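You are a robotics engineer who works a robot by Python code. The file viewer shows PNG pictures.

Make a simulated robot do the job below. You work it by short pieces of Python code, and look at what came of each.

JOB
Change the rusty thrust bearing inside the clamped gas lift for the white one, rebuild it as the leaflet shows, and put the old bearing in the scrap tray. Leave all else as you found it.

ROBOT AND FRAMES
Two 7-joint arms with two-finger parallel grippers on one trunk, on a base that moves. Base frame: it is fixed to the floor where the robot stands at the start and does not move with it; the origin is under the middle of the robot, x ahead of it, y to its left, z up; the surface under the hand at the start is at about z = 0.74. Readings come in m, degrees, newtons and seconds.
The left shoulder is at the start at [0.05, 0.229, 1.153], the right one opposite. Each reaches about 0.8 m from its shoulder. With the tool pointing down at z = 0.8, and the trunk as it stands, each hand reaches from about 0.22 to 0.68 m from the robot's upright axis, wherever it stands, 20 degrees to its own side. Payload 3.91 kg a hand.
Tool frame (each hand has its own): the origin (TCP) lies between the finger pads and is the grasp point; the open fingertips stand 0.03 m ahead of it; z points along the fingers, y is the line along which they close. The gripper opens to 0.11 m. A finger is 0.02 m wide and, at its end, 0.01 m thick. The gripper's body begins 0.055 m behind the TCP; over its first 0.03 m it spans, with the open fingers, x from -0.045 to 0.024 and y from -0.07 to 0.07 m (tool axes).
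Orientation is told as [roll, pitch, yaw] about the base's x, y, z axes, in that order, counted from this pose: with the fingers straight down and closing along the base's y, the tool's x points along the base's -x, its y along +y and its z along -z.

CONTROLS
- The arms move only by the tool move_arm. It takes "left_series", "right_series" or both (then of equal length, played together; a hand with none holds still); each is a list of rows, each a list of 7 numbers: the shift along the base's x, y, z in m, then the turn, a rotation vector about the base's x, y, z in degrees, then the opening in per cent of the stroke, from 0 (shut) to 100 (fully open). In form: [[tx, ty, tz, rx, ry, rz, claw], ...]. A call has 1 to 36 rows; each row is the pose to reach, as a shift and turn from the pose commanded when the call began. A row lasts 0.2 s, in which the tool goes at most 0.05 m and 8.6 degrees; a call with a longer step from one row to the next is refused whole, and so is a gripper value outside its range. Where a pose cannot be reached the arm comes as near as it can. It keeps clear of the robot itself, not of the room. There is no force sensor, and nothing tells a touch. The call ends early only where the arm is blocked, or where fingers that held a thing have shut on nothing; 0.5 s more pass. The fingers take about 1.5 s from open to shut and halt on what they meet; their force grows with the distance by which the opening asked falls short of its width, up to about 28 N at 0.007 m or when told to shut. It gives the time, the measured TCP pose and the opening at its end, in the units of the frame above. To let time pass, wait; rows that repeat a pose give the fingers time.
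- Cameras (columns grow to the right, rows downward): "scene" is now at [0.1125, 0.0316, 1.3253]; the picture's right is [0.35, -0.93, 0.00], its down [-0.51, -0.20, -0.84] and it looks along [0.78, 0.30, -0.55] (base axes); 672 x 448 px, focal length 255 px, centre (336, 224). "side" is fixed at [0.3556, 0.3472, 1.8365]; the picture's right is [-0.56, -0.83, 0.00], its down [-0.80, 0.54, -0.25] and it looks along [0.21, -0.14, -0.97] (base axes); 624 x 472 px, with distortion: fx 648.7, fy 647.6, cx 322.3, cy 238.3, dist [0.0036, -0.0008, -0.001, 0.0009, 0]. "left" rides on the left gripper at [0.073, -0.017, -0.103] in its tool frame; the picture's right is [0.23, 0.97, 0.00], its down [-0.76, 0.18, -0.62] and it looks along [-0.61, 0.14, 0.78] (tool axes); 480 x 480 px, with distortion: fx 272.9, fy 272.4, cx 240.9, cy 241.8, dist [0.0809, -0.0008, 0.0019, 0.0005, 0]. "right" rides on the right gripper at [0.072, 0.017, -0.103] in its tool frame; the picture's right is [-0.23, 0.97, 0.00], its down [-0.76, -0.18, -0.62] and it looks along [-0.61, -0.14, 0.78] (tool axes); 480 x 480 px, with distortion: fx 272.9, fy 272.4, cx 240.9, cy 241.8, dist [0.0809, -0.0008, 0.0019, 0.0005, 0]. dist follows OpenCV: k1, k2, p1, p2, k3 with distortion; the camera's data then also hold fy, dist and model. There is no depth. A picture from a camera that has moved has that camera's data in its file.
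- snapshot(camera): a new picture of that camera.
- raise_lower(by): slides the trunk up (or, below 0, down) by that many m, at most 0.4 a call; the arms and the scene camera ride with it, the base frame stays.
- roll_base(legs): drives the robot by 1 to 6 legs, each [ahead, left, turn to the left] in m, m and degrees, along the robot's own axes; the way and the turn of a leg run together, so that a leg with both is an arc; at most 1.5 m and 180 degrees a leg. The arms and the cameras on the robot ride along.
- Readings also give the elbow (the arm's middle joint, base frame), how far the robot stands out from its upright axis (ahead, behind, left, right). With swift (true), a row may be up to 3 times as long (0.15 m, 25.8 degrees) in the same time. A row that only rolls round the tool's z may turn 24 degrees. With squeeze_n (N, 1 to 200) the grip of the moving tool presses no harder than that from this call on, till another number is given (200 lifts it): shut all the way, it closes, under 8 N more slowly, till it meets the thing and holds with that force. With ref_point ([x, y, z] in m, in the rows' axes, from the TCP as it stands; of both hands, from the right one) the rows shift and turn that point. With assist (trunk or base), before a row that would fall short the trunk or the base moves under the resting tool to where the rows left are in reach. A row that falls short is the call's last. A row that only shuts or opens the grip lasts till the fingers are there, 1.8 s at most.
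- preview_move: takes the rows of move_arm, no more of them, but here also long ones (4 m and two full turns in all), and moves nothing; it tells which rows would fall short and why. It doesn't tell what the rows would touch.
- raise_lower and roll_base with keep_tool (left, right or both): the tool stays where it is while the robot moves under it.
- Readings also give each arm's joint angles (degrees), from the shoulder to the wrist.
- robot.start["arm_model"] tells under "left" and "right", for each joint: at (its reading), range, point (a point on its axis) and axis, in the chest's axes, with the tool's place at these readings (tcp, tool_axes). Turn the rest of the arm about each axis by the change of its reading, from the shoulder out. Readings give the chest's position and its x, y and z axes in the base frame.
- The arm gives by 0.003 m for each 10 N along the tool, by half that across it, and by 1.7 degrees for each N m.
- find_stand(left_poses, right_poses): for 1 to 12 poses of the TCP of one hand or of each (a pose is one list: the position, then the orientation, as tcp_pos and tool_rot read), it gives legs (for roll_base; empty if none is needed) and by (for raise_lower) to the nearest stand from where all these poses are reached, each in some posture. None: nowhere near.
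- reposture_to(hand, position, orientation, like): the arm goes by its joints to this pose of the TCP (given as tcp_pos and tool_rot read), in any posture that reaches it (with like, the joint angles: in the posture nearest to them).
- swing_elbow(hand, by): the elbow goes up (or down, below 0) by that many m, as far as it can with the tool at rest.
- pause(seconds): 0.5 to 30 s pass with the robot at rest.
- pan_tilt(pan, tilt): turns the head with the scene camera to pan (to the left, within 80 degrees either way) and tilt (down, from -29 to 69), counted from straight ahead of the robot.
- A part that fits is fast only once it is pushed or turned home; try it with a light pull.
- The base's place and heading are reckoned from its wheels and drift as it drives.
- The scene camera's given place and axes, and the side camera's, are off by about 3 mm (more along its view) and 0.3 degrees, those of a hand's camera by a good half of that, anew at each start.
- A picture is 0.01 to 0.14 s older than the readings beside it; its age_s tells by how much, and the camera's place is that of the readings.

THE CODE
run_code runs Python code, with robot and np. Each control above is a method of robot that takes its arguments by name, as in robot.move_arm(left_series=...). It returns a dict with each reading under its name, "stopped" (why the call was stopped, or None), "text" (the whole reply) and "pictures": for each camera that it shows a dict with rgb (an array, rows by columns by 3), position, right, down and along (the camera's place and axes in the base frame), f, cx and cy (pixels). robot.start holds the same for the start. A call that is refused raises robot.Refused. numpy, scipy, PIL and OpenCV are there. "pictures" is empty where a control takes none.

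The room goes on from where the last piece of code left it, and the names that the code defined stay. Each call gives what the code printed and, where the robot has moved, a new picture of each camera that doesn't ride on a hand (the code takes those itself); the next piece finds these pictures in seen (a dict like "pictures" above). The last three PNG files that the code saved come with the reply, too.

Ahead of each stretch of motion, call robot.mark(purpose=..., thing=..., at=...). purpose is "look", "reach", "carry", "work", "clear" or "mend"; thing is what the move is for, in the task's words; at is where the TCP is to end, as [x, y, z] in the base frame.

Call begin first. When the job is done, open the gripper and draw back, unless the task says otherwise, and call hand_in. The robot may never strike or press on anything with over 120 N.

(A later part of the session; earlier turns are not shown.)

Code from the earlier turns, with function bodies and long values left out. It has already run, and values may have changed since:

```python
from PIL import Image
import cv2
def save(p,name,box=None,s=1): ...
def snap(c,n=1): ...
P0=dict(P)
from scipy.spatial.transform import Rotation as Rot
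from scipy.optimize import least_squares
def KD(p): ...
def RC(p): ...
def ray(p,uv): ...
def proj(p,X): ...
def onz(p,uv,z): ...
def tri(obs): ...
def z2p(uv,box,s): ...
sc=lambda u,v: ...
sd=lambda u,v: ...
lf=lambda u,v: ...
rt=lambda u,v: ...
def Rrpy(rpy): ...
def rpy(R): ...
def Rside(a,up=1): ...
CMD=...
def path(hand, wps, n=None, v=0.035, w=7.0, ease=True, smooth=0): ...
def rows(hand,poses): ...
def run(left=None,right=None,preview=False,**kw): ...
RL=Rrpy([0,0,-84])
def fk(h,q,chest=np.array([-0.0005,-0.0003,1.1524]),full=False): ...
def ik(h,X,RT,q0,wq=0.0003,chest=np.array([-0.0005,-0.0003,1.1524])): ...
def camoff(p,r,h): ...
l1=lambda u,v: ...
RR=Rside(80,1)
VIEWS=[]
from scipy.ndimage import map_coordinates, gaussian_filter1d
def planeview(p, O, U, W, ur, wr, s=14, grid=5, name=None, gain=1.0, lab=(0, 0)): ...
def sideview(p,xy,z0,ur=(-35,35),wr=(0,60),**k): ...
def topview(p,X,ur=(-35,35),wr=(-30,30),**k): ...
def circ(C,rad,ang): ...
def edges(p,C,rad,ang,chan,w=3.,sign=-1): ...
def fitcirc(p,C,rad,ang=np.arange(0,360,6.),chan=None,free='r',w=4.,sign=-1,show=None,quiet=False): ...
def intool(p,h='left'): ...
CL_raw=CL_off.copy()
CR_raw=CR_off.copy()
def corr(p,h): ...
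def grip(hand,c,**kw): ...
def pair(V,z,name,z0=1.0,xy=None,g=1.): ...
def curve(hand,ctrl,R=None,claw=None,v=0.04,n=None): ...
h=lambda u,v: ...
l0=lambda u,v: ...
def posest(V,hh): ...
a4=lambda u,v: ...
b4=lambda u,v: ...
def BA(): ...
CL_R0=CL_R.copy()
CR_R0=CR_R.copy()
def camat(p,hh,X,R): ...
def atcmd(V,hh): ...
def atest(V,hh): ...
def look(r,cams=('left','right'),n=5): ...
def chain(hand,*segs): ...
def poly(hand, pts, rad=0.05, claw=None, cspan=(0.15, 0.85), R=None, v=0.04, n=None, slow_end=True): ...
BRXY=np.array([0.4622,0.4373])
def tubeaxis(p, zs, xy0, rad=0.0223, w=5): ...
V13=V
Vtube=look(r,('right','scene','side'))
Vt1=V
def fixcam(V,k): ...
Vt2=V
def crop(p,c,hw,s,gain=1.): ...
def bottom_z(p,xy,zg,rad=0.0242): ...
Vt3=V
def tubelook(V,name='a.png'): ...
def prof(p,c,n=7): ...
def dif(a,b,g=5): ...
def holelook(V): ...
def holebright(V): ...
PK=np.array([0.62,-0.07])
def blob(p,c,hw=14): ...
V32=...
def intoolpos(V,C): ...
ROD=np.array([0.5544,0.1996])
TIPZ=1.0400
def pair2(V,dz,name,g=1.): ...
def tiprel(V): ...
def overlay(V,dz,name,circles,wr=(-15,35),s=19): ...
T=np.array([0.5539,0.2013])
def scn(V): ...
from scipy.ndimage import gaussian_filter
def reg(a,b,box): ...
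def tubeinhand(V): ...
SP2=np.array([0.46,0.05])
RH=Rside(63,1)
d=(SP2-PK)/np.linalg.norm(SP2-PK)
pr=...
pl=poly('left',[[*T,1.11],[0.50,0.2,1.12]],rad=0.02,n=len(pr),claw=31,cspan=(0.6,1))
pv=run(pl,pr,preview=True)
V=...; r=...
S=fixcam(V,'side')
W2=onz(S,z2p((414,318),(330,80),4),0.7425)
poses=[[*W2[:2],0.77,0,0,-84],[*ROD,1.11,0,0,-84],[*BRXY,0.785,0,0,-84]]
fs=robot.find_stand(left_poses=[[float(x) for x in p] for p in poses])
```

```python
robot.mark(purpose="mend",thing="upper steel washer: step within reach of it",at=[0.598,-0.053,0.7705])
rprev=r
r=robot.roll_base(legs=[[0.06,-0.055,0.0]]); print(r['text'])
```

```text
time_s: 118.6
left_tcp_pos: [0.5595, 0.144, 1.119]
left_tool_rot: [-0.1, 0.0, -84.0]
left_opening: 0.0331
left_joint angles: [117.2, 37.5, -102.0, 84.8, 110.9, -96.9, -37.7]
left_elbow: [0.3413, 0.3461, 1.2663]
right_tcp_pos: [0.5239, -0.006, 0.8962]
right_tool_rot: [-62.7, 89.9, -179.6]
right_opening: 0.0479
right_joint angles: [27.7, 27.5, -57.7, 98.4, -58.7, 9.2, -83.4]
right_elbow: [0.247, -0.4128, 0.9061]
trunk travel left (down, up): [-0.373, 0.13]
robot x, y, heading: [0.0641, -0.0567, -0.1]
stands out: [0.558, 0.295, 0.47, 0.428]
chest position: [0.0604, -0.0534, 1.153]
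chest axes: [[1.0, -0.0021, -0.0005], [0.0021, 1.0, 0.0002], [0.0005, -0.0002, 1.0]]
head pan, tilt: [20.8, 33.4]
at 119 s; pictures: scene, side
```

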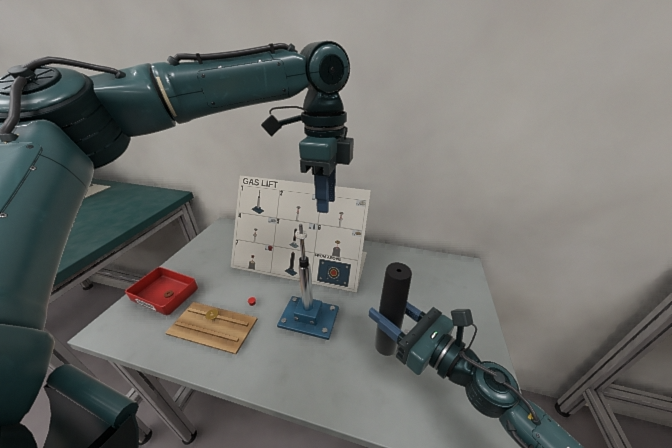

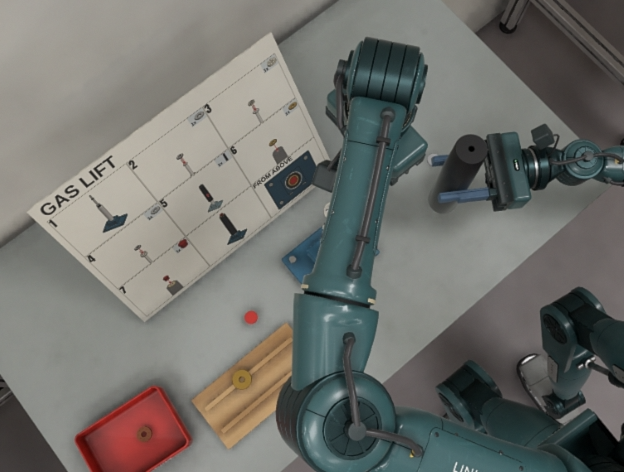

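```python
CMD['left'][0]=CMD['left'][0]+[0.0598,-0.0548,0]; CMD['right'][0]=CMD['right'][0]+[0.0602,-0.0548,0]
CH=[]
def posest(V,hh):
    r=V['r']; off,Rc=(CL_raw,CL_R0) if hh=='left' else (CR_raw,CR_R0)
    moved=r.get('chest position',[0])[0]>0.03
    ch=np.r_[np.mean(CH,0)[:2],1.1525] if moved else np.array([-0.0005,0.0,1.1525])
    Rt=RC(V[hh])@Rc.T; Rr=Rrpy(r[hh+'_tool_rot']); X,Rf=fk(hh,r[hh+'_joint angles'],ch)
    Rm=Rot.from_matrix([Rt,Rr,Rf]).mean().as_matrix()
    return np.mean([V[hh]['position']-Rm@off,np.array(r[hh+'_tcp_pos']),X],0),Rm
CH.append(r['chest position']); CH.append([0.0598,-0.055,1.1525])
V=look(r,('left','right','scene','side'),n=6); V47=V
p=atest(V,'left'); save(V['left'],'a.png',s=2)
p46=atest(VIEWS[46],'left')
for nm,X,rad in (('bnl',[0.5141,0.2512,0.758],0.006),('bfl',[0.5838,0.2585,0.758],0.006),('bnr',[0.525,0.1418,0.758],0.006),('brg',[*ROD,1.018],0.012)):
    print(nm); fitcirc(p46,X,rad,chan=[1,0,0],w=3); fitcirc(p,X,rad,chan=[1,0,0],w=3)
for W in (VIEWS[46],V):
    X,R=posest(W,'right'); C,_=fitcirc(fixcam(W,'side'),X+[0,0,0.1135],0.004,chan=[.3,.6,.1],sign=1,w=3); print('hole - est',(C-X)*1000)
W2=np.array([0.5985,-0.053])
HOLD=np.array([0.66,-0.24,0.95]); RH2=Rside(45,1)
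pr=poly('right',[HOLD],R=RH2,n=11); 
pl=poly('left',[[0.58,0.02,1.10],[*W2,0.95],[*W2,0.783]],rad=[0.08,0.08],n=19)
pr=pr+[pr[-1]]*8
run(pl+[[np.r_[W2,0.77],RL,31]],pr+[pr[-1]],preview=True)
ch=np.array([0.06,-0.054,1.1525]); ql=r['left_joint angles']; qr=r['right_joint angles']
for a,b in zip(pl,pr):
    ql,_=ik('left',a[0],a[1],ql,chest=ch); qr,_=ik('right',b[0],b[1],qr,chest=ch); pts=fk('left',ql,ch,True)[2]
    seg=pts[3]+np.linspace(0,1,20)[:,None]*(pts[5]-pts[3]); rodp=np.c_[np.tile(ROD,(20,1)),np.linspace(0.8,1.04,20)]
    print(a[0],b[0],'hands',np.linalg.norm(a[0]-b[0]).round(3),'forearm-rod',np.linalg.norm(seg[:,None]-rodp[None],axis=2).min().round(3),qr.round())
```

```text
left est-cmd mm [-0.13 -0.49 -0.3 ] deg [-0.05  0.04 -0.05]
  right est-cmd mm [1.01 0.25 1.42] deg [0.03 0.08 0.11]
view 47
bnl
  circle [513.9  250.38 758.  ] dia 11.72 rms 0.186
  circle [515.27 251.57 758.  ] dia 14.86 rms 0.91
bfl
  circle [583.64 257.29 758.  ] dia 11.84 rms 0.2
  circle [578.08 257.78 758.  ] dia 12.49 rms 0.917
bnr
  circle [524.62 141.07 758.  ] dia 11.86 rms 0.248
  circle [523.89 141.26 758.  ] dia 11.56 rms 0.161
brg
  circle [ 553.95  199.77 1018.  ] dia 24.64 rms 0.672
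  circle [ 553.04  199.66 1018.  ] dia 24.2 rms 0.107
  circle [ 462.89   48.16 1009.78] dia 8.08 rms 0.083
hole - est [ -0.1062  -0.0679 113.5   ]
  circle [ 523.23   -6.74 1009.92] dia 8.09 rms 0.099
hole - est [ -0.3758  -0.3925 113.5   ]
every row is in reach
[0.5611 0.1372 1.1187] [ 0.5275 -0.0149  0.897 ] hands 0.271 forearm-rod 0.263 [ 27.  28. -56.  98. -58.  10. -84.]
[0.5641 0.1185 1.1157] [ 0.539  -0.0344  0.9015] hands 0.264 forearm-rod 0.261 [ 27.  30. -54.  99. -58.  10. -84.]
[0.5684 0.0919 1.1114] [ 0.5553 -0.0622  0.9081] hands 0.255 forearm-rod 0.258 [ 27.  32. -51.  99. -56.  12. -83.]
[0.5728 0.0659 1.1041] [ 0.5717 -0.09    0.9146] hands 0.245 forearm-rod 0.255 [ 26.  34. -48.  98. -55.  13. -83.]
[0.5771 0.0416 1.0925] [ 0.588  -0.1177  0.9212] hands 0.234 forearm-rod 0.249 [ 26.  36. -45.  97. -53.  15. -83.]
[0.5812 0.02   1.0762] [ 0.6044 -0.1455  0.9277] hands 0.224 forearm-rod 0.24 [ 27.  37. -42.  95. -52.  16. -83.]
[0.5849 0.0019 1.0561] [ 0.6207 -0.1733  0.9343] hands 0.216 forearm-rod 0.229 [ 27.  39. -40.  93. -51.  18. -83.]
[ 0.5882 -0.0125  1.0331] [ 0.6371 -0.2011  0.9408] hands 0.216 forearm-rod 0.217 [ 28.  40. -37.  91. -49.  20. -83.]
[ 0.5912 -0.0242  1.0086] [ 0.6494 -0.2219  0.9457] hands 0.215 forearm-rod 0.205 [ 29.  40. -36.  89. -49.  21. -83.]
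[ 0.5937 -0.0341  0.9832] [ 0.6567 -0.2344  0.9487] hands 0.213 forearm-rod 0.192 [ 29.  41. -35.  87. -48.  22. -83.]
[ 0.5957 -0.042   0.9571] [ 0.66 -0.24  0.95] hands 0.208 forearm-rod 0.181 [ 29.  41. -34.  87. -48.  22. -83.]
[ 0.5972 -0.0478  0.9304] [ 0.66 -0.24  0.95] hands 0.203 forearm-rod 0.17 [ 29.  41. -34.  87. -48.  22. -83.]
[ 0.5981 -0.0515  0.9033] [ 0.66 -0.24  0.95] hands 0.204 forearm-rod 0.159 [ 29.  41. -34.  87. -48.  22. -83.]
[ 0.5985 -0.0529  0.876 ] [ 0.66 -0.24  0.95] hands 0.21 forearm-rod 0.15 [ 29.  41. -34.  87. -48.  22. -83.]
[ 0.5985 -0.053   0.8487] [ 0.66 -0.24  0.95] hands 0.221 forearm-rod 0.143 [ 29.  41. -34.  87. -48.  22. -83.]
[ 0.5985 -0.053   0.8213] [ 0.66 -0.24  0.95] hands 0.235 forearm-rod 0.138 [ 29.  41. -34.  87. -48.  22. -83.]
[ 0.5985 -0.053   0.8008] [ 0.66 -0.24  0.95] hands 0.247 forearm-rod 0.137 [ 29.  41. -34.  87. -48.  22. -83.]
[ 0.5985 -0.053   0.7885] [ 0.66 -0.24  0.95] hands 0.255 forearm-rod 0.138 [ 29.  41. -34.  87. -48.  22. -83.]
[ 0.5985 -0.053   0.783 ] [ 0.66 -0.24  0.95] hands 0.258 forearm-rod 0.139 [ 29.  41. -34.  87. -48.  22. -83.]
at 119 s; pictures: scene, side, a.png
```

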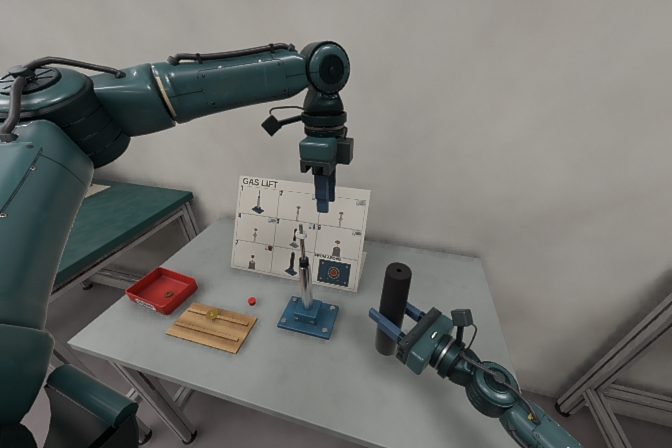

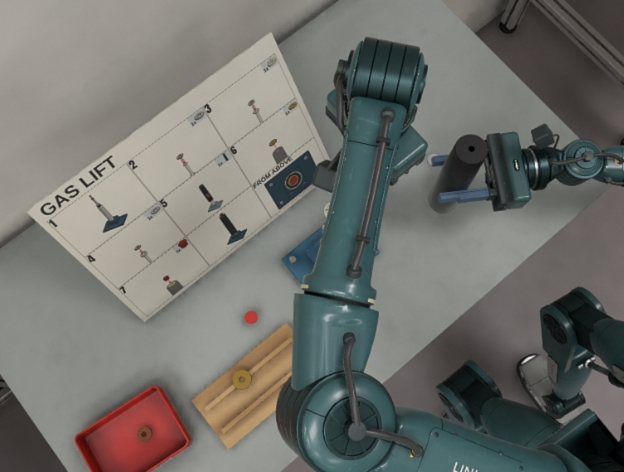

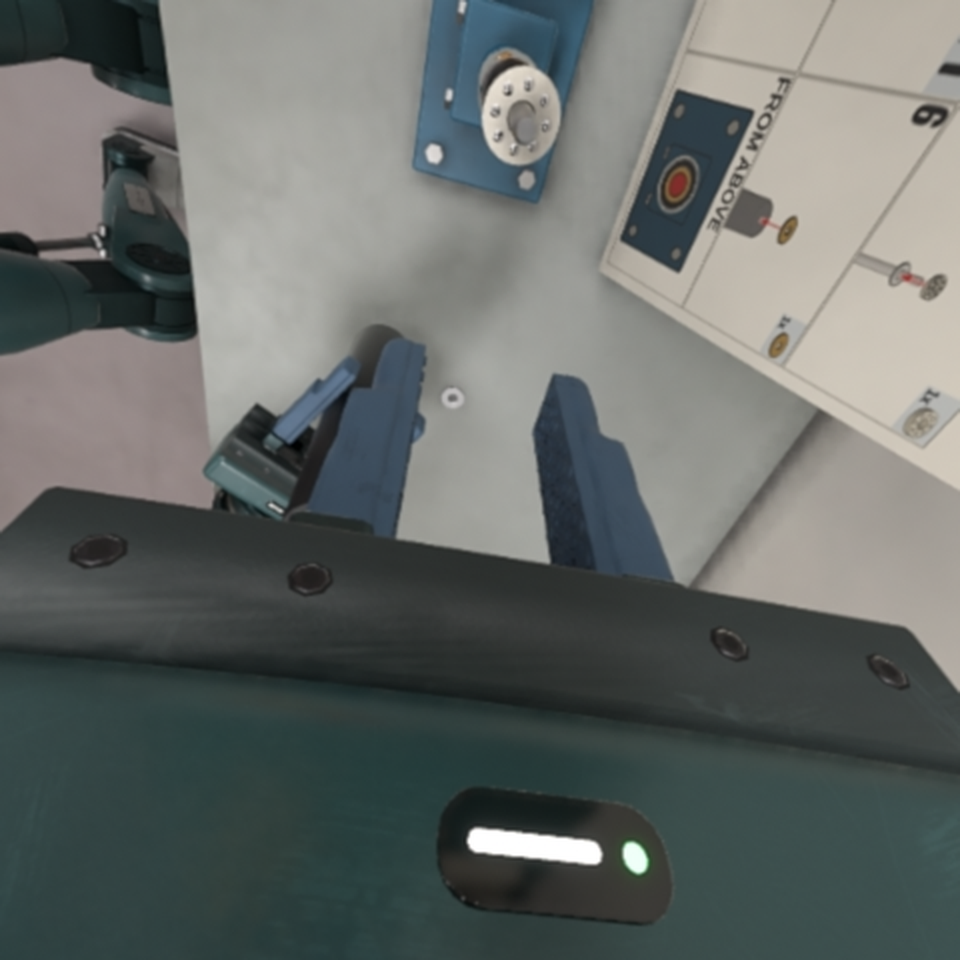

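```python
W2=onz(atest(V47,'left'),h(453,398),0.7425)[:2]; print(W2)
pl=poly('left',[[0.58,0.02,1.10],[*W2,0.95],[*W2,0.783]],rad=[0.08,0.08],n=16)
pr=poly('right',[HOLD],R=RH2,n=10); pr=pr+[pr[-1]]*6
robot.mark(purpose="reach",thing="upper steel washer on the table",at=[*W2,0.7705])
r=run(pl,pr); CH.append(r['chest position']); V=look(r,('left','right','scene'),n=6)
topview(atcmd(V,'left'),[*W2,0.7425],name='a.png')
fitcirc(atcmd(V,'left'),[*W2,0.7425],0.0115,chan=None,w=6)
fitcirc(atest(V,'left'),[*W2,0.7425],0.0115,chan=None,w=6)
```

```text
[ 0.5982 -0.0537]
left cmd [ 0.5982 -0.0537  0.783 ] read [0.5984, -0.0551, 0.7834] [0.1, -0.1, -84.2] open 0.0331 q [80.7, -0.9, -113.8, 51.2, 97.7, -65.7, -31.7]
right cmd [ 0.66 -0.24  0.95] read [0.6611, -0.2409, 0.9506] [-62.0, 89.8, 162.9] open 0.0479 q [29.8, 40.9, -34.6, 86.8, -48.6, 22.1, -82.0]
t 122.3 stopped None chest [0.0608, -0.0557, 1.1517] base [0.0644, -0.057, -0.1]
  left est-cmd mm [-0.1  -1.74  0.33] deg [-0.08 -0.08 -0.18]
  right est-cmd mm [ 0.97 -0.53  1.46] deg [ 0.09  0.19 -0.07]
view 48
  circle [598.85 -52.41 742.5 ] dia 23.33 rms 0.214
  circle [598.87 -54.35 742.5 ] dia 23.39 rms 0.217
at 122 s; pictures: scene, side, a.png
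```

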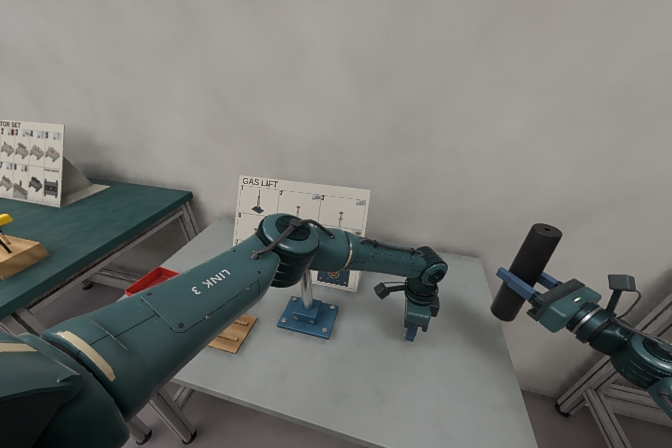

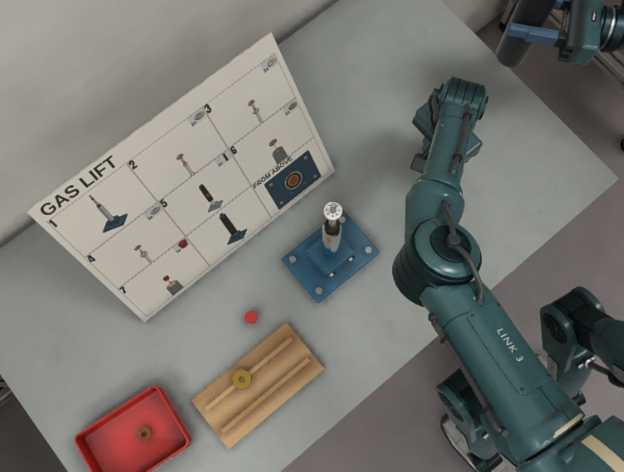

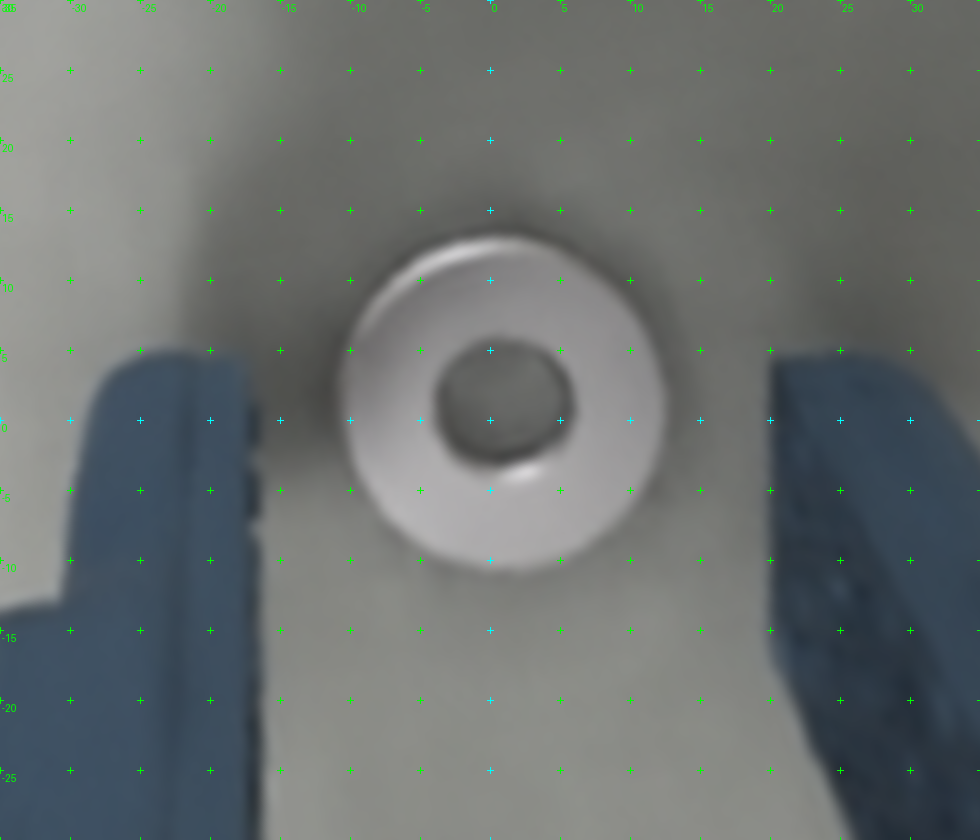

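```python
WG=np.array([0.5988,-0.0531,0.7700])
r=run(poly('left',[WG],n=3)); CH.append(r['chest position'])
r=grip('left',0,squeeze_n=12); V=look(r,('left',))
C,_=fitcirc(atcmd(V,'left'),WG-[0,0,0.028],0.0115,chan=None); print(intoolpos(V,C))
a=topview(atcmd(V,'left'),WG-[0,0,0.028],ur=(-25,25),wr=(-20,20))
if 0.021<r['left_opening']<0.025:
    robot.mark(purpose="carry",thing="upper steel washer, onto the rod (leaflet step 4)",at=[0.554,0.2,1.05])
    r=run(poly('left',[WG+[0,0,0.02]],n=3)); V=look(r,('left',),n=4); CH.append(r['chest position'])
    C,_=fitcirc(atcmd(V,'left'),CMD['left'][0]-[0,0,0.028],0.0115,chan=None); print(intoolpos(V,C))
    b=topview(atcmd(V,'left'),CMD['left'][0]-[0,0,0.028],ur=(-25,25),wr=(-20,20))
    Image.fromarray(np.hstack([a,b])).save('a.png')
else: a.save('a.png')
```

```text
left cmd [ 0.5988 -0.0531  0.77  ] read [0.6, -0.0557, 0.7695] [0.0, 0.0, -84.2] open 0.0331 q [78.9, -1.8, -113.8, 48.5, 97.2, -65.1, -33.0]
t 123.2 stopped None chest [0.0608, -0.0557, 1.1517] base [0.0644, -0.057, -0.1]
left cmd [ 0.5988 -0.0531  0.77  ] read [0.5998, -0.0555, 0.7695] [0.0, 0.0, -84.2] open 0.0231 q [78.9, -1.7, -113.7, 48.7, 97.1, -65.2, -33.0]
t 124.6 stopped None chest [0.0608, -0.0558, 1.1517] base [0.0644, -0.057, -0.1]
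  left est-cmd mm [ 0.33 -1.81  0.45] deg [-0.02  0.02 -0.19]
view 49
  circle [598.49 -52.16 742.  ] dia 23.56 rms 0.266
[ 0.97 -0.21 28.  ]
left cmd [ 0.5988 -0.0531  0.79  ] read [0.5986, -0.0534, 0.7889] [-0.1, 0.1, -84.2] open 0.0228 q [81.2, -0.1, -112.8, 52.1, 97.1, -66.8, -31.5]
t 125.6 stopped None chest [0.0608, -0.0557, 1.1517] base [0.0644, -0.057, -0.1]
  left est-cmd mm [ 0.36  0.53 -0.15] deg [ 0.09  0.06 -0.14]
view 50
  circle [598.72 -52.68 762.  ] dia 22.59 rms 0.341
[ 0.42 -0.04 28.  ]
at 126 s; pictures: scene, side, a.png
```

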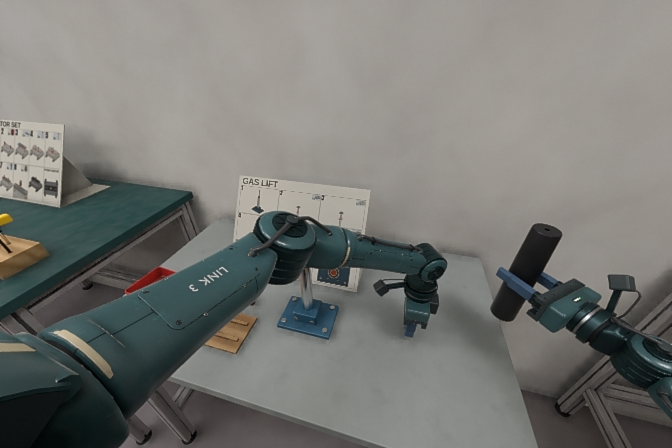

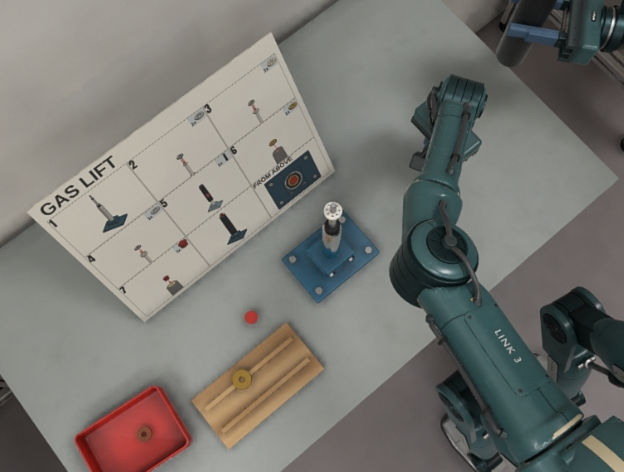

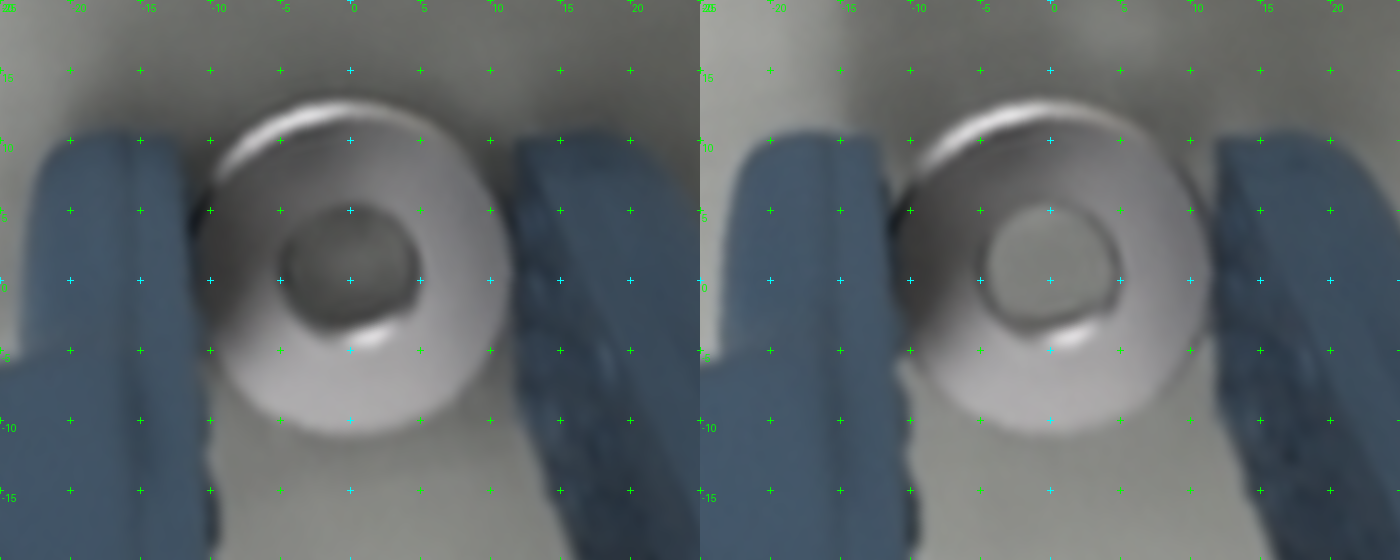

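```python
ROD0=ROD.copy(); ROD=np.array([0.5537,0.1996])
T=np.array([0.5538,0.1996])
pl=poly('left',[[0.595,-0.03,1.11],[*T,1.11],[*T,1.074]],rad=[(0.15,0.12),(0.05,0.022)],v=0.036)
HOLD=np.array([0.62,-0.02,0.995]); RH=Rside(65,1)
pr=poly('right',[HOLD],R=RH,n=9); pr=[list(CMD['right'])]*(len(pl)-9)+pr
print(len(pl),np.array([np.r_[a[0],b[0]] for a,b in zip(pl,pr)])[7:])
pv=run(pl,pr,preview=True)
if 'every row' in pv['text']:
    r=run(pl,pr); CH.append(r['chest position']); V=look(r,('left','right','scene'),n=8)
    X,_=posest(V,'left'); zt=(X[2]-TIPZ)*1000; print(zt)
    overlay(V,0.028,'a.png',[((0.6,0,zt),2.7,'red'),((0.6,0,zt+1.3),4,'red'),((0.6,0,zt+21.7),4.5,'yellow'),((0.6,0,zt+21.7),12,'yellow')])
    sideview(atest(V,'right'),ROD,0.99,wr=(0,75),s=12,name='b.png',gain=1.3)
```

```text
18 [[ 0.5944 -0.0273  1.0299  0.66   -0.24    0.95  ]
 [ 0.5917 -0.0121  1.0607  0.66   -0.24    0.95  ]
 [ 0.5876  0.0108  1.086   0.6581 -0.2297  0.9521]
 [ 0.5823  0.0406  1.1024  0.6538 -0.2056  0.957 ]
 [ 0.5764  0.0738  1.1094  0.6475 -0.1713  0.9641]
 [ 0.5703  0.1078  1.11    0.6412 -0.1369  0.9711]
 [ 0.5642  0.1418  1.11    0.635  -0.1025  0.9781]
 [ 0.5581  0.1757  1.108   0.6288 -0.0681  0.9852]
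 [ 0.5542  0.1975  1.0961  0.6241 -0.0423  0.9904]
 [ 0.5538  0.1996  1.0809  0.6212 -0.0269  0.9936]
 [ 0.5538  0.1996  1.074   0.62   -0.02    0.995 ]]
every row is in reach
left cmd [0.5538 0.1996 1.074 ] read [0.5529, 0.199, 1.0751] [-0.1, 0.0, -84.2] open 0.0228 q [114.4, 46.7, -104.5, 90.5, 106.5, -93.5, -41.9]
right cmd [ 0.62  -0.02   0.995] read [0.6193, -0.0197, 0.9979] [-86.2, 89.8, 159.0] open 0.0479 q [49.2, 26.7, -59.1, 88.1, -58.2, 17.6, -66.9]
t 129.6 stopped None chest [0.0595, -0.0543, 1.1534] base [0.0644, -0.057, -0.1]
  left est-cmd mm [-0.98 -0.27  0.96] deg [ 0.01  0.04 -0.15]
  right est-cmd mm [-0.44  0.63  2.92] deg [0.1  0.19 0.28]
view 51
34.96441503023817
at 130 s; pictures: scene, side, a.png, b.png
```

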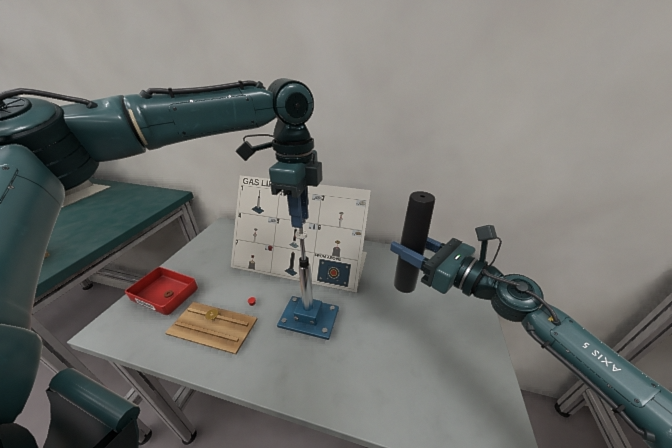

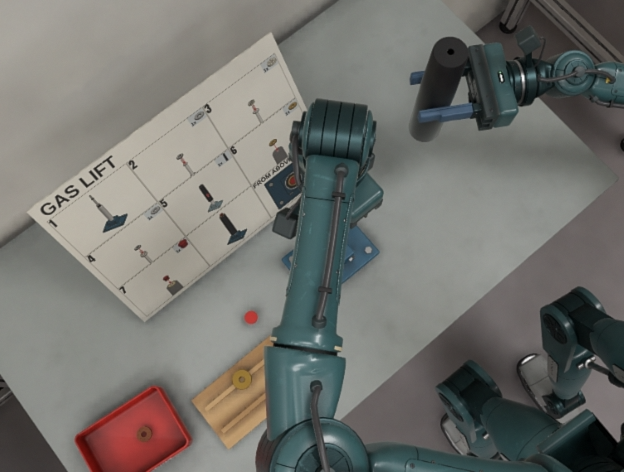

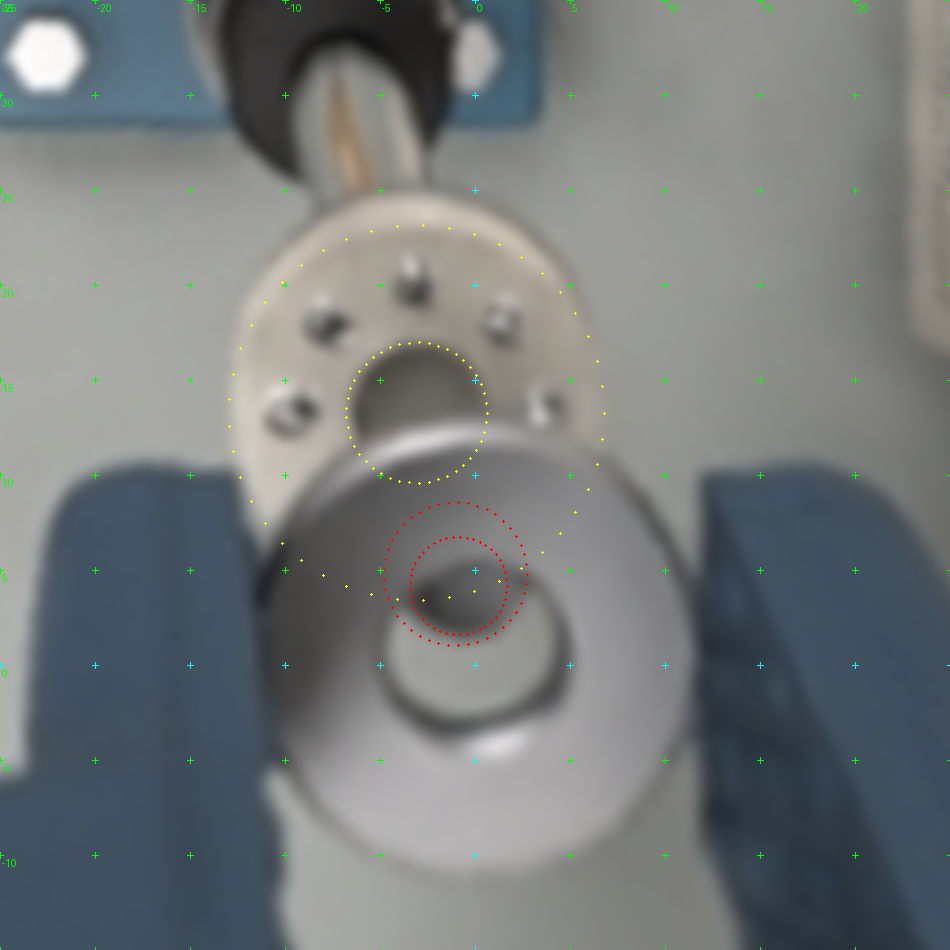

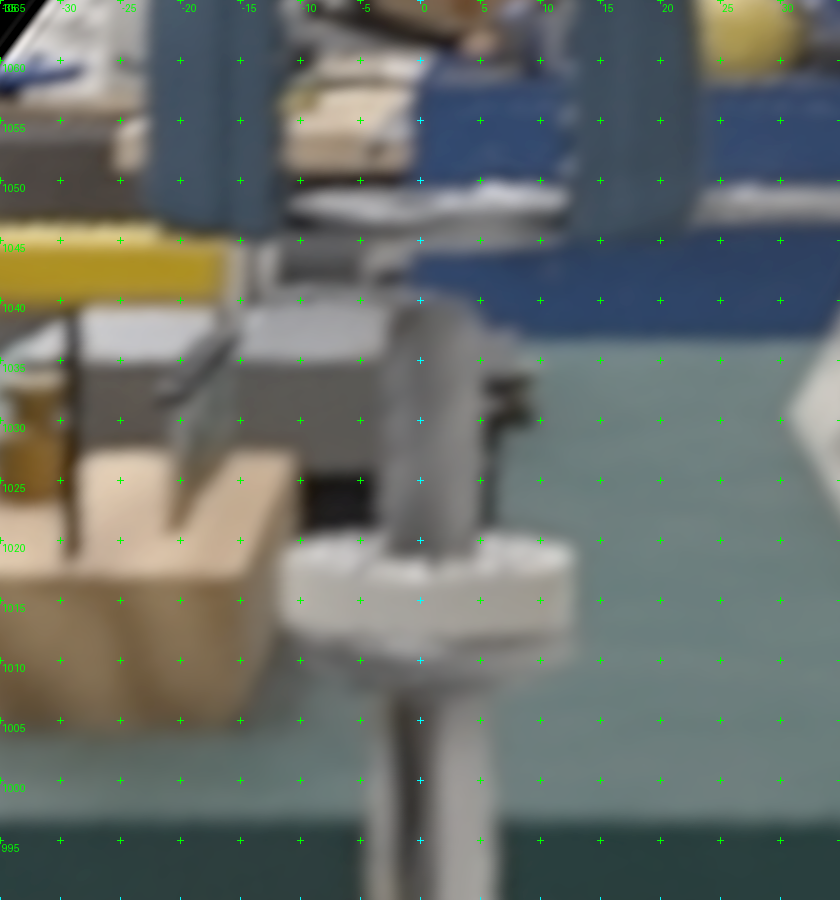

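```python
T=np.array([0.5538,0.1995])
r=run([[np.r_[T,z],RL,0] for z in (1.0715,1.0685,1.065,1.060,1.055,1.051,1.0495)]); CH.append(r['chest position']); V=look(r,('left','right'),n=6); tiprel(V)
def pair3(V,dz,name,g=1.,z0=0.995):
    p=V['cmd']['left'][0]
    a=topview(atcmd(V,'left'),p-[0,0,dz],ur=(-25,25),wr=(-25,25),s=15,gain=g); b=sideview(atest(V,'right'),ROD,z0,ur=(-31,31),wr=(0,63),s=12,gain=1.3)
    Image.fromarray(np.hstack([np.array(a)[:750],np.array(b)[:750]])).save(name)
pair3(V,0.028,'a.png')
```

```text
left cmd [0.5538 0.1995 1.0495] read [0.5553, 0.201, 1.0496] [0.0, -0.1, -84.2] open 0.0229 q [111.7, 47.6, -104.9, 92.1, 104.5, -90.8, -41.3]
t 131.8 stopped None chest [0.0597, -0.0543, 1.1534] base [0.0644, -0.057, -0.1]
  left est-cmd mm [0.36 0.71 0.28] deg [-0.09 -0.03 -0.16]
  right est-cmd mm [0.02 0.9  2.94] deg [0.12 0.16 0.26]
view 52
  circle [ 554.2   199.57 1039.72] dia 5.34 rms 0.086
tip in tool [0.03 0.41 9.78]
at 132 s; pictures: scene, side, a.png
```

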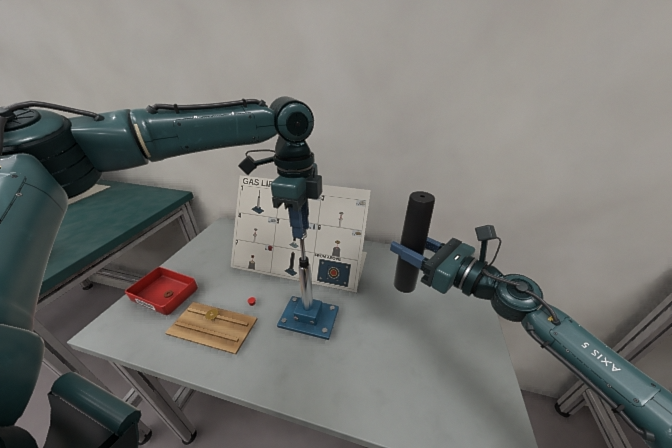

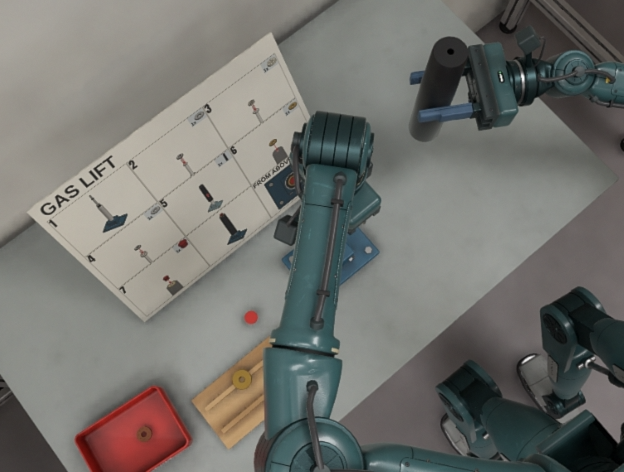

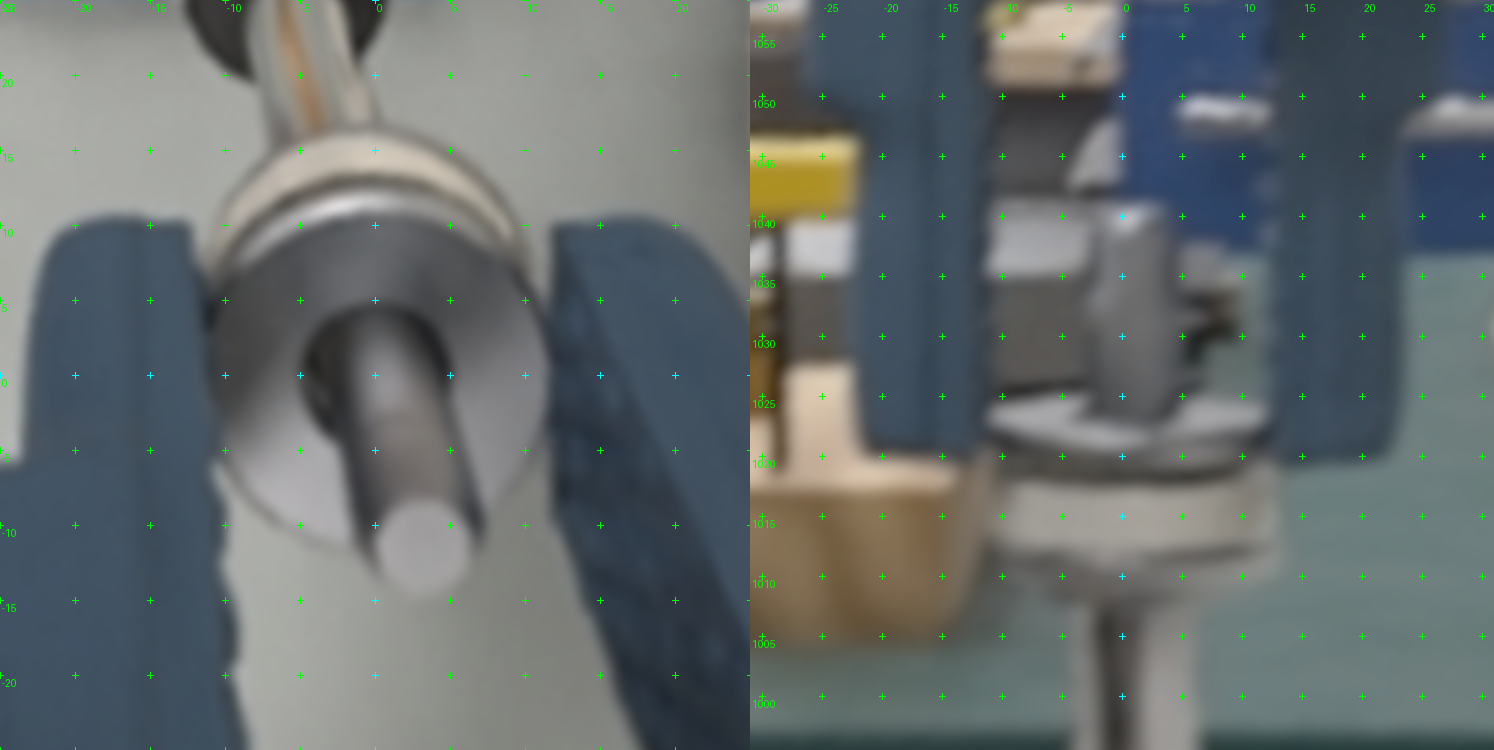

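```python
robot.mark(purpose="clear",thing="upper steel washer",at=[0.515,0.33,1.15])
r=grip('left',33); V=look(r,('left','right'),n=6); Vstack=V; pair3(V,0.028,'a.png')
CMD['right'][0]=CMD['right'][0]+[0.0004,0.0002,0.0015]
RI=Rside(84,1); TXY=np.array([0.554,0.2])
pl=poly('left',[[*T,1.11],[0.515,0.33,1.15]],rad=[(0.025,0.04)],claw=39,cspan=(0.4,1),n=8)
pr=poly('right',[[0.578,0.105,1.19],[*TXY,1.19],[*TXY,1.147]],rad=[(0.06,0.04),(0.02,0.014)],R=RI,v=0.032)
pr=[list(CMD['right'])]*2+pr; pl=pl+[pl[-1]]*(len(pr)-len(pl))
print(np.array([np.r_[a[0],b[0]] for a,b in zip(pl,pr)]))
ext=[[np.r_[TXY,z],RI,0] for z in np.linspace(1.12,0.91,8)]
pv=run(pl+[pl[-1]]*8,pr+ext,preview=True)
```

```text
left cmd [0.5538 0.1995 1.0495] read [0.5539, 0.2004, 1.0495] [0.0, -0.1, -84.2] open 0.0358 q [111.7, 47.7, -104.9, 92.1, 104.5, -90.9, -41.4]
t 132.3 stopped None chest [0.0595, -0.0542, 1.1534] base [0.0644, -0.057, -0.1]
  left est-cmd mm [-0.28  1.13  0.44] deg [-0.1   0.   -0.14]
  right est-cmd mm [-0.15  0.98  3.04] deg [0.12 0.16 0.33]
view 53
[[ 0.5538  0.1995  1.0603  0.6204 -0.0198  0.9965]
 [ 0.5538  0.1995  1.0855  0.6204 -0.0198  0.9965]
 [ 0.5483  0.2181  1.1136  0.6187 -0.0147  1.0044]
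 [ 0.5386  0.2506  1.1257  0.6147 -0.0029  1.0227]
 [ 0.5288  0.2837  1.1358  0.6089  0.014   1.0489]
 [ 0.5214  0.3085  1.1434  0.6032  0.0309  1.0751]
 [ 0.517   0.3234  1.148   0.5974  0.0478  1.1013]
 [ 0.515   0.33    1.15    0.5917  0.0647  1.1275]
 [ 0.515   0.33    1.15    0.5858  0.0821  1.1533]
 [ 0.515   0.33    1.15    0.5791  0.1037  1.1754]
 [ 0.515   0.33    1.15    0.5714  0.1312  1.1887]
 [ 0.515   0.33    1.15    0.5636  0.1619  1.19  ]
 [ 0.515   0.33    1.15    0.5559  0.1924  1.188 ]
 [ 0.515   0.33    1.15    0.554   0.2     1.1676]
 [ 0.515   0.33    1.15    0.554   0.2     1.1533]
 [ 0.515   0.33    1.15    0.554   0.2     1.147 ]]
every row is in reach
at 132 s; pictures: scene, side, a.png
```

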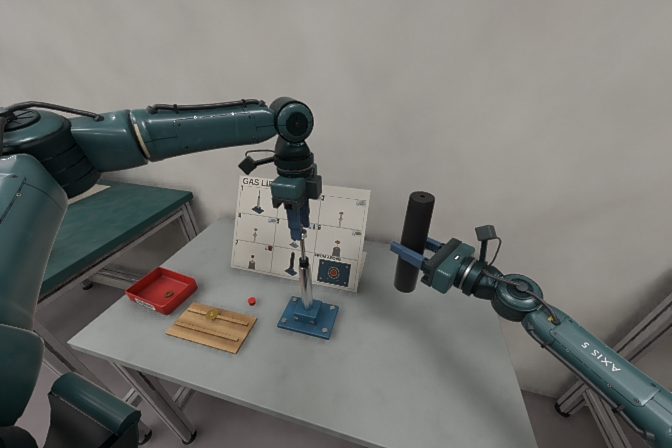

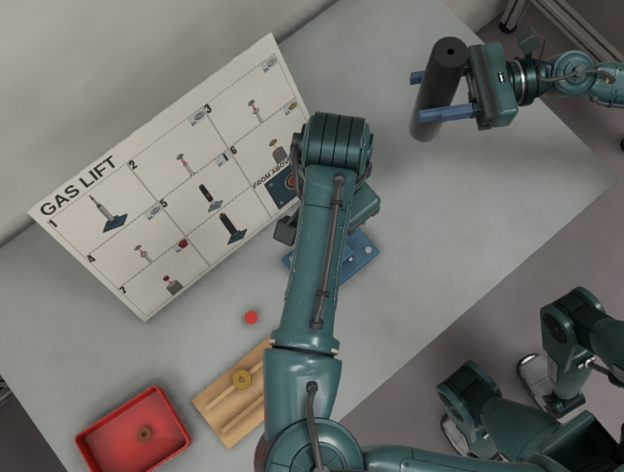

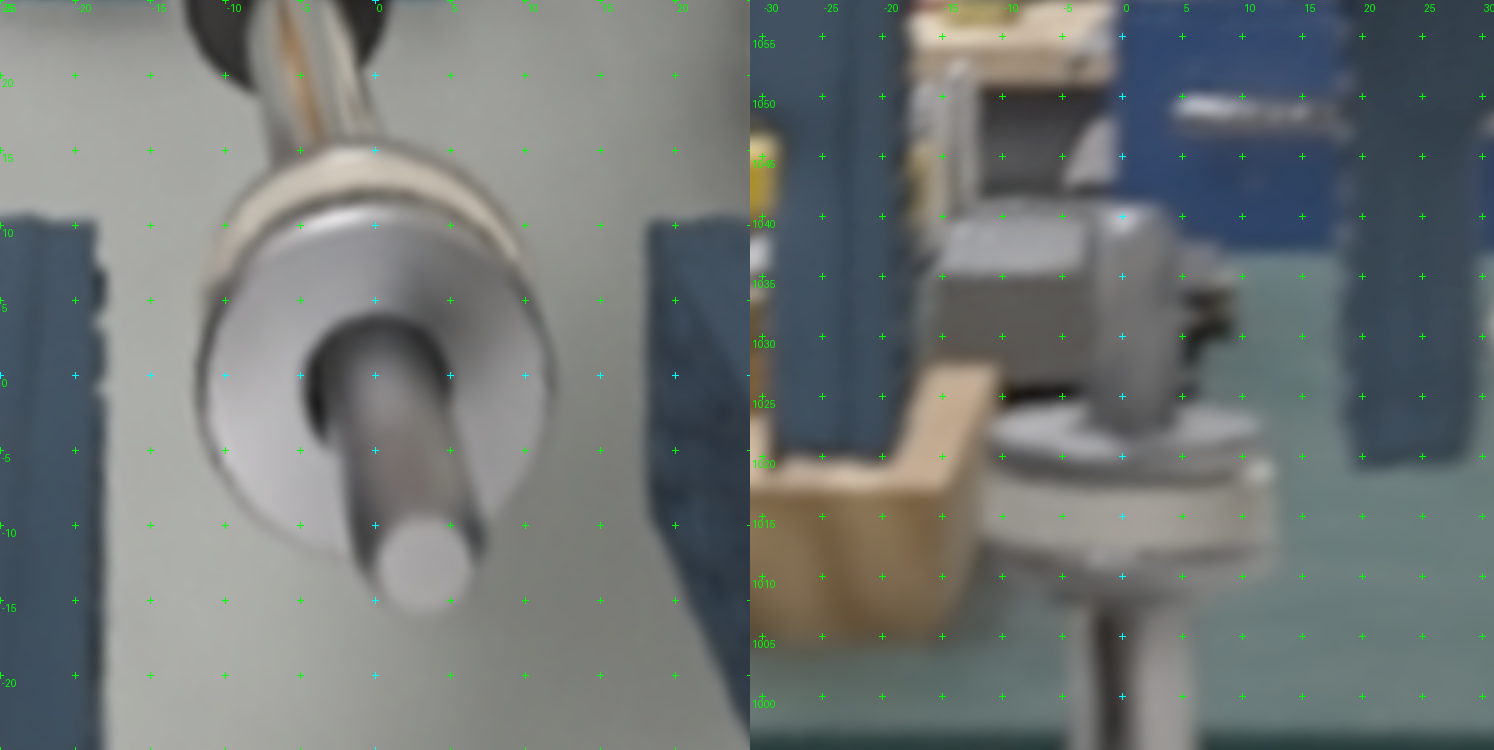

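```python
robot.mark(purpose="carry",thing="outer tube, back over the cylinder (leaflet step 5)",at=[*TXY,0.911])
r=run(pl,pr); CH.append(r['chest position']); V=look(r,('left','right','scene','side'),n=6)
def scn(V):
    q=fixcam(V,'scene'); q['position']=q['position']+np.r_[np.mean(CH,0)[:2],V['r']['chest position'][2]]-[-0.0005,0,1.1524]; return q
def tubecheck(V,z0,name):
    a=sideview(atest(V,'left'),ROD,z0,ur=(-35,35),wr=(0,150),s=7,gain=1.3); b=sideview(scn(V),ROD,z0,ur=(-35,35),wr=(0,150),s=7,gain=1.3); c=sideview(fixcam(V,'side'),ROD0,z0-0.04,ur=(-35,35),wr=(0,150),s=7,gain=1.3)
    Image.fromarray(np.hstack([a,b,c])).save(name)
    X,R=posest(V,'right'); C,_=fitcirc(fixcam(V,'side'),X+[0,0,0.114],0.004,chan=[.3,.6,.1],sign=1,w=3); print('est',X,'hole-ROD0',(C[:2]-ROD0)*1000)
tubecheck(V,0.91,'a.png')
fitcirc(fixcam(V32,'side'),[*ROD0,1.04],0.0027,chan=[.3,.6,.1],w=2); fitcirc(fixcam(V13,'side'),[*ROD0,1.04],0.0027,chan=[.3,.6,.1],w=2)
```

```text
left cmd [0.515 0.33  1.15 ] read [0.5155, 0.3315, 1.1495] [0.1, -0.3, -84.1] open 0.0419 q [124.0, 61.5, -102.6, 86.4, 105.3, -108.1, -58.4]
right cmd [0.554 0.2   1.147] read [0.5552, 0.1992, 1.1475] [-35.8, 89.9, -131.9] open 0.0479 q [77.9, -0.9, -73.5, 72.3, -55.4, 18.6, -49.9]
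t 135.9 stopped None chest [0.0594, -0.0541, 1.1534] base [0.0644, -0.057, -0.1]
  left est-cmd mm [-0.58  1.21  0.02] deg [-0.3  -0.13 -0.1 ]
  right est-cmd mm [ 0.92 -0.72  1.  ] deg [-0.09  0.09 -0.03]
view 54
  circle [ 554.77  198.81 1262.  ] dia 8.52 rms 0.064
est [0.5549 0.1993 1.148 ] hole-ROD0 [ 0.3701 -0.7879]
  circle [ 554.3   200.12 1040.  ] dia 4.96 rms 0.112
  circle [ 554.45  200.2  1040.  ] dia 6.11 rms 0.159
at 136 s; pictures: scene, side, a.png
```

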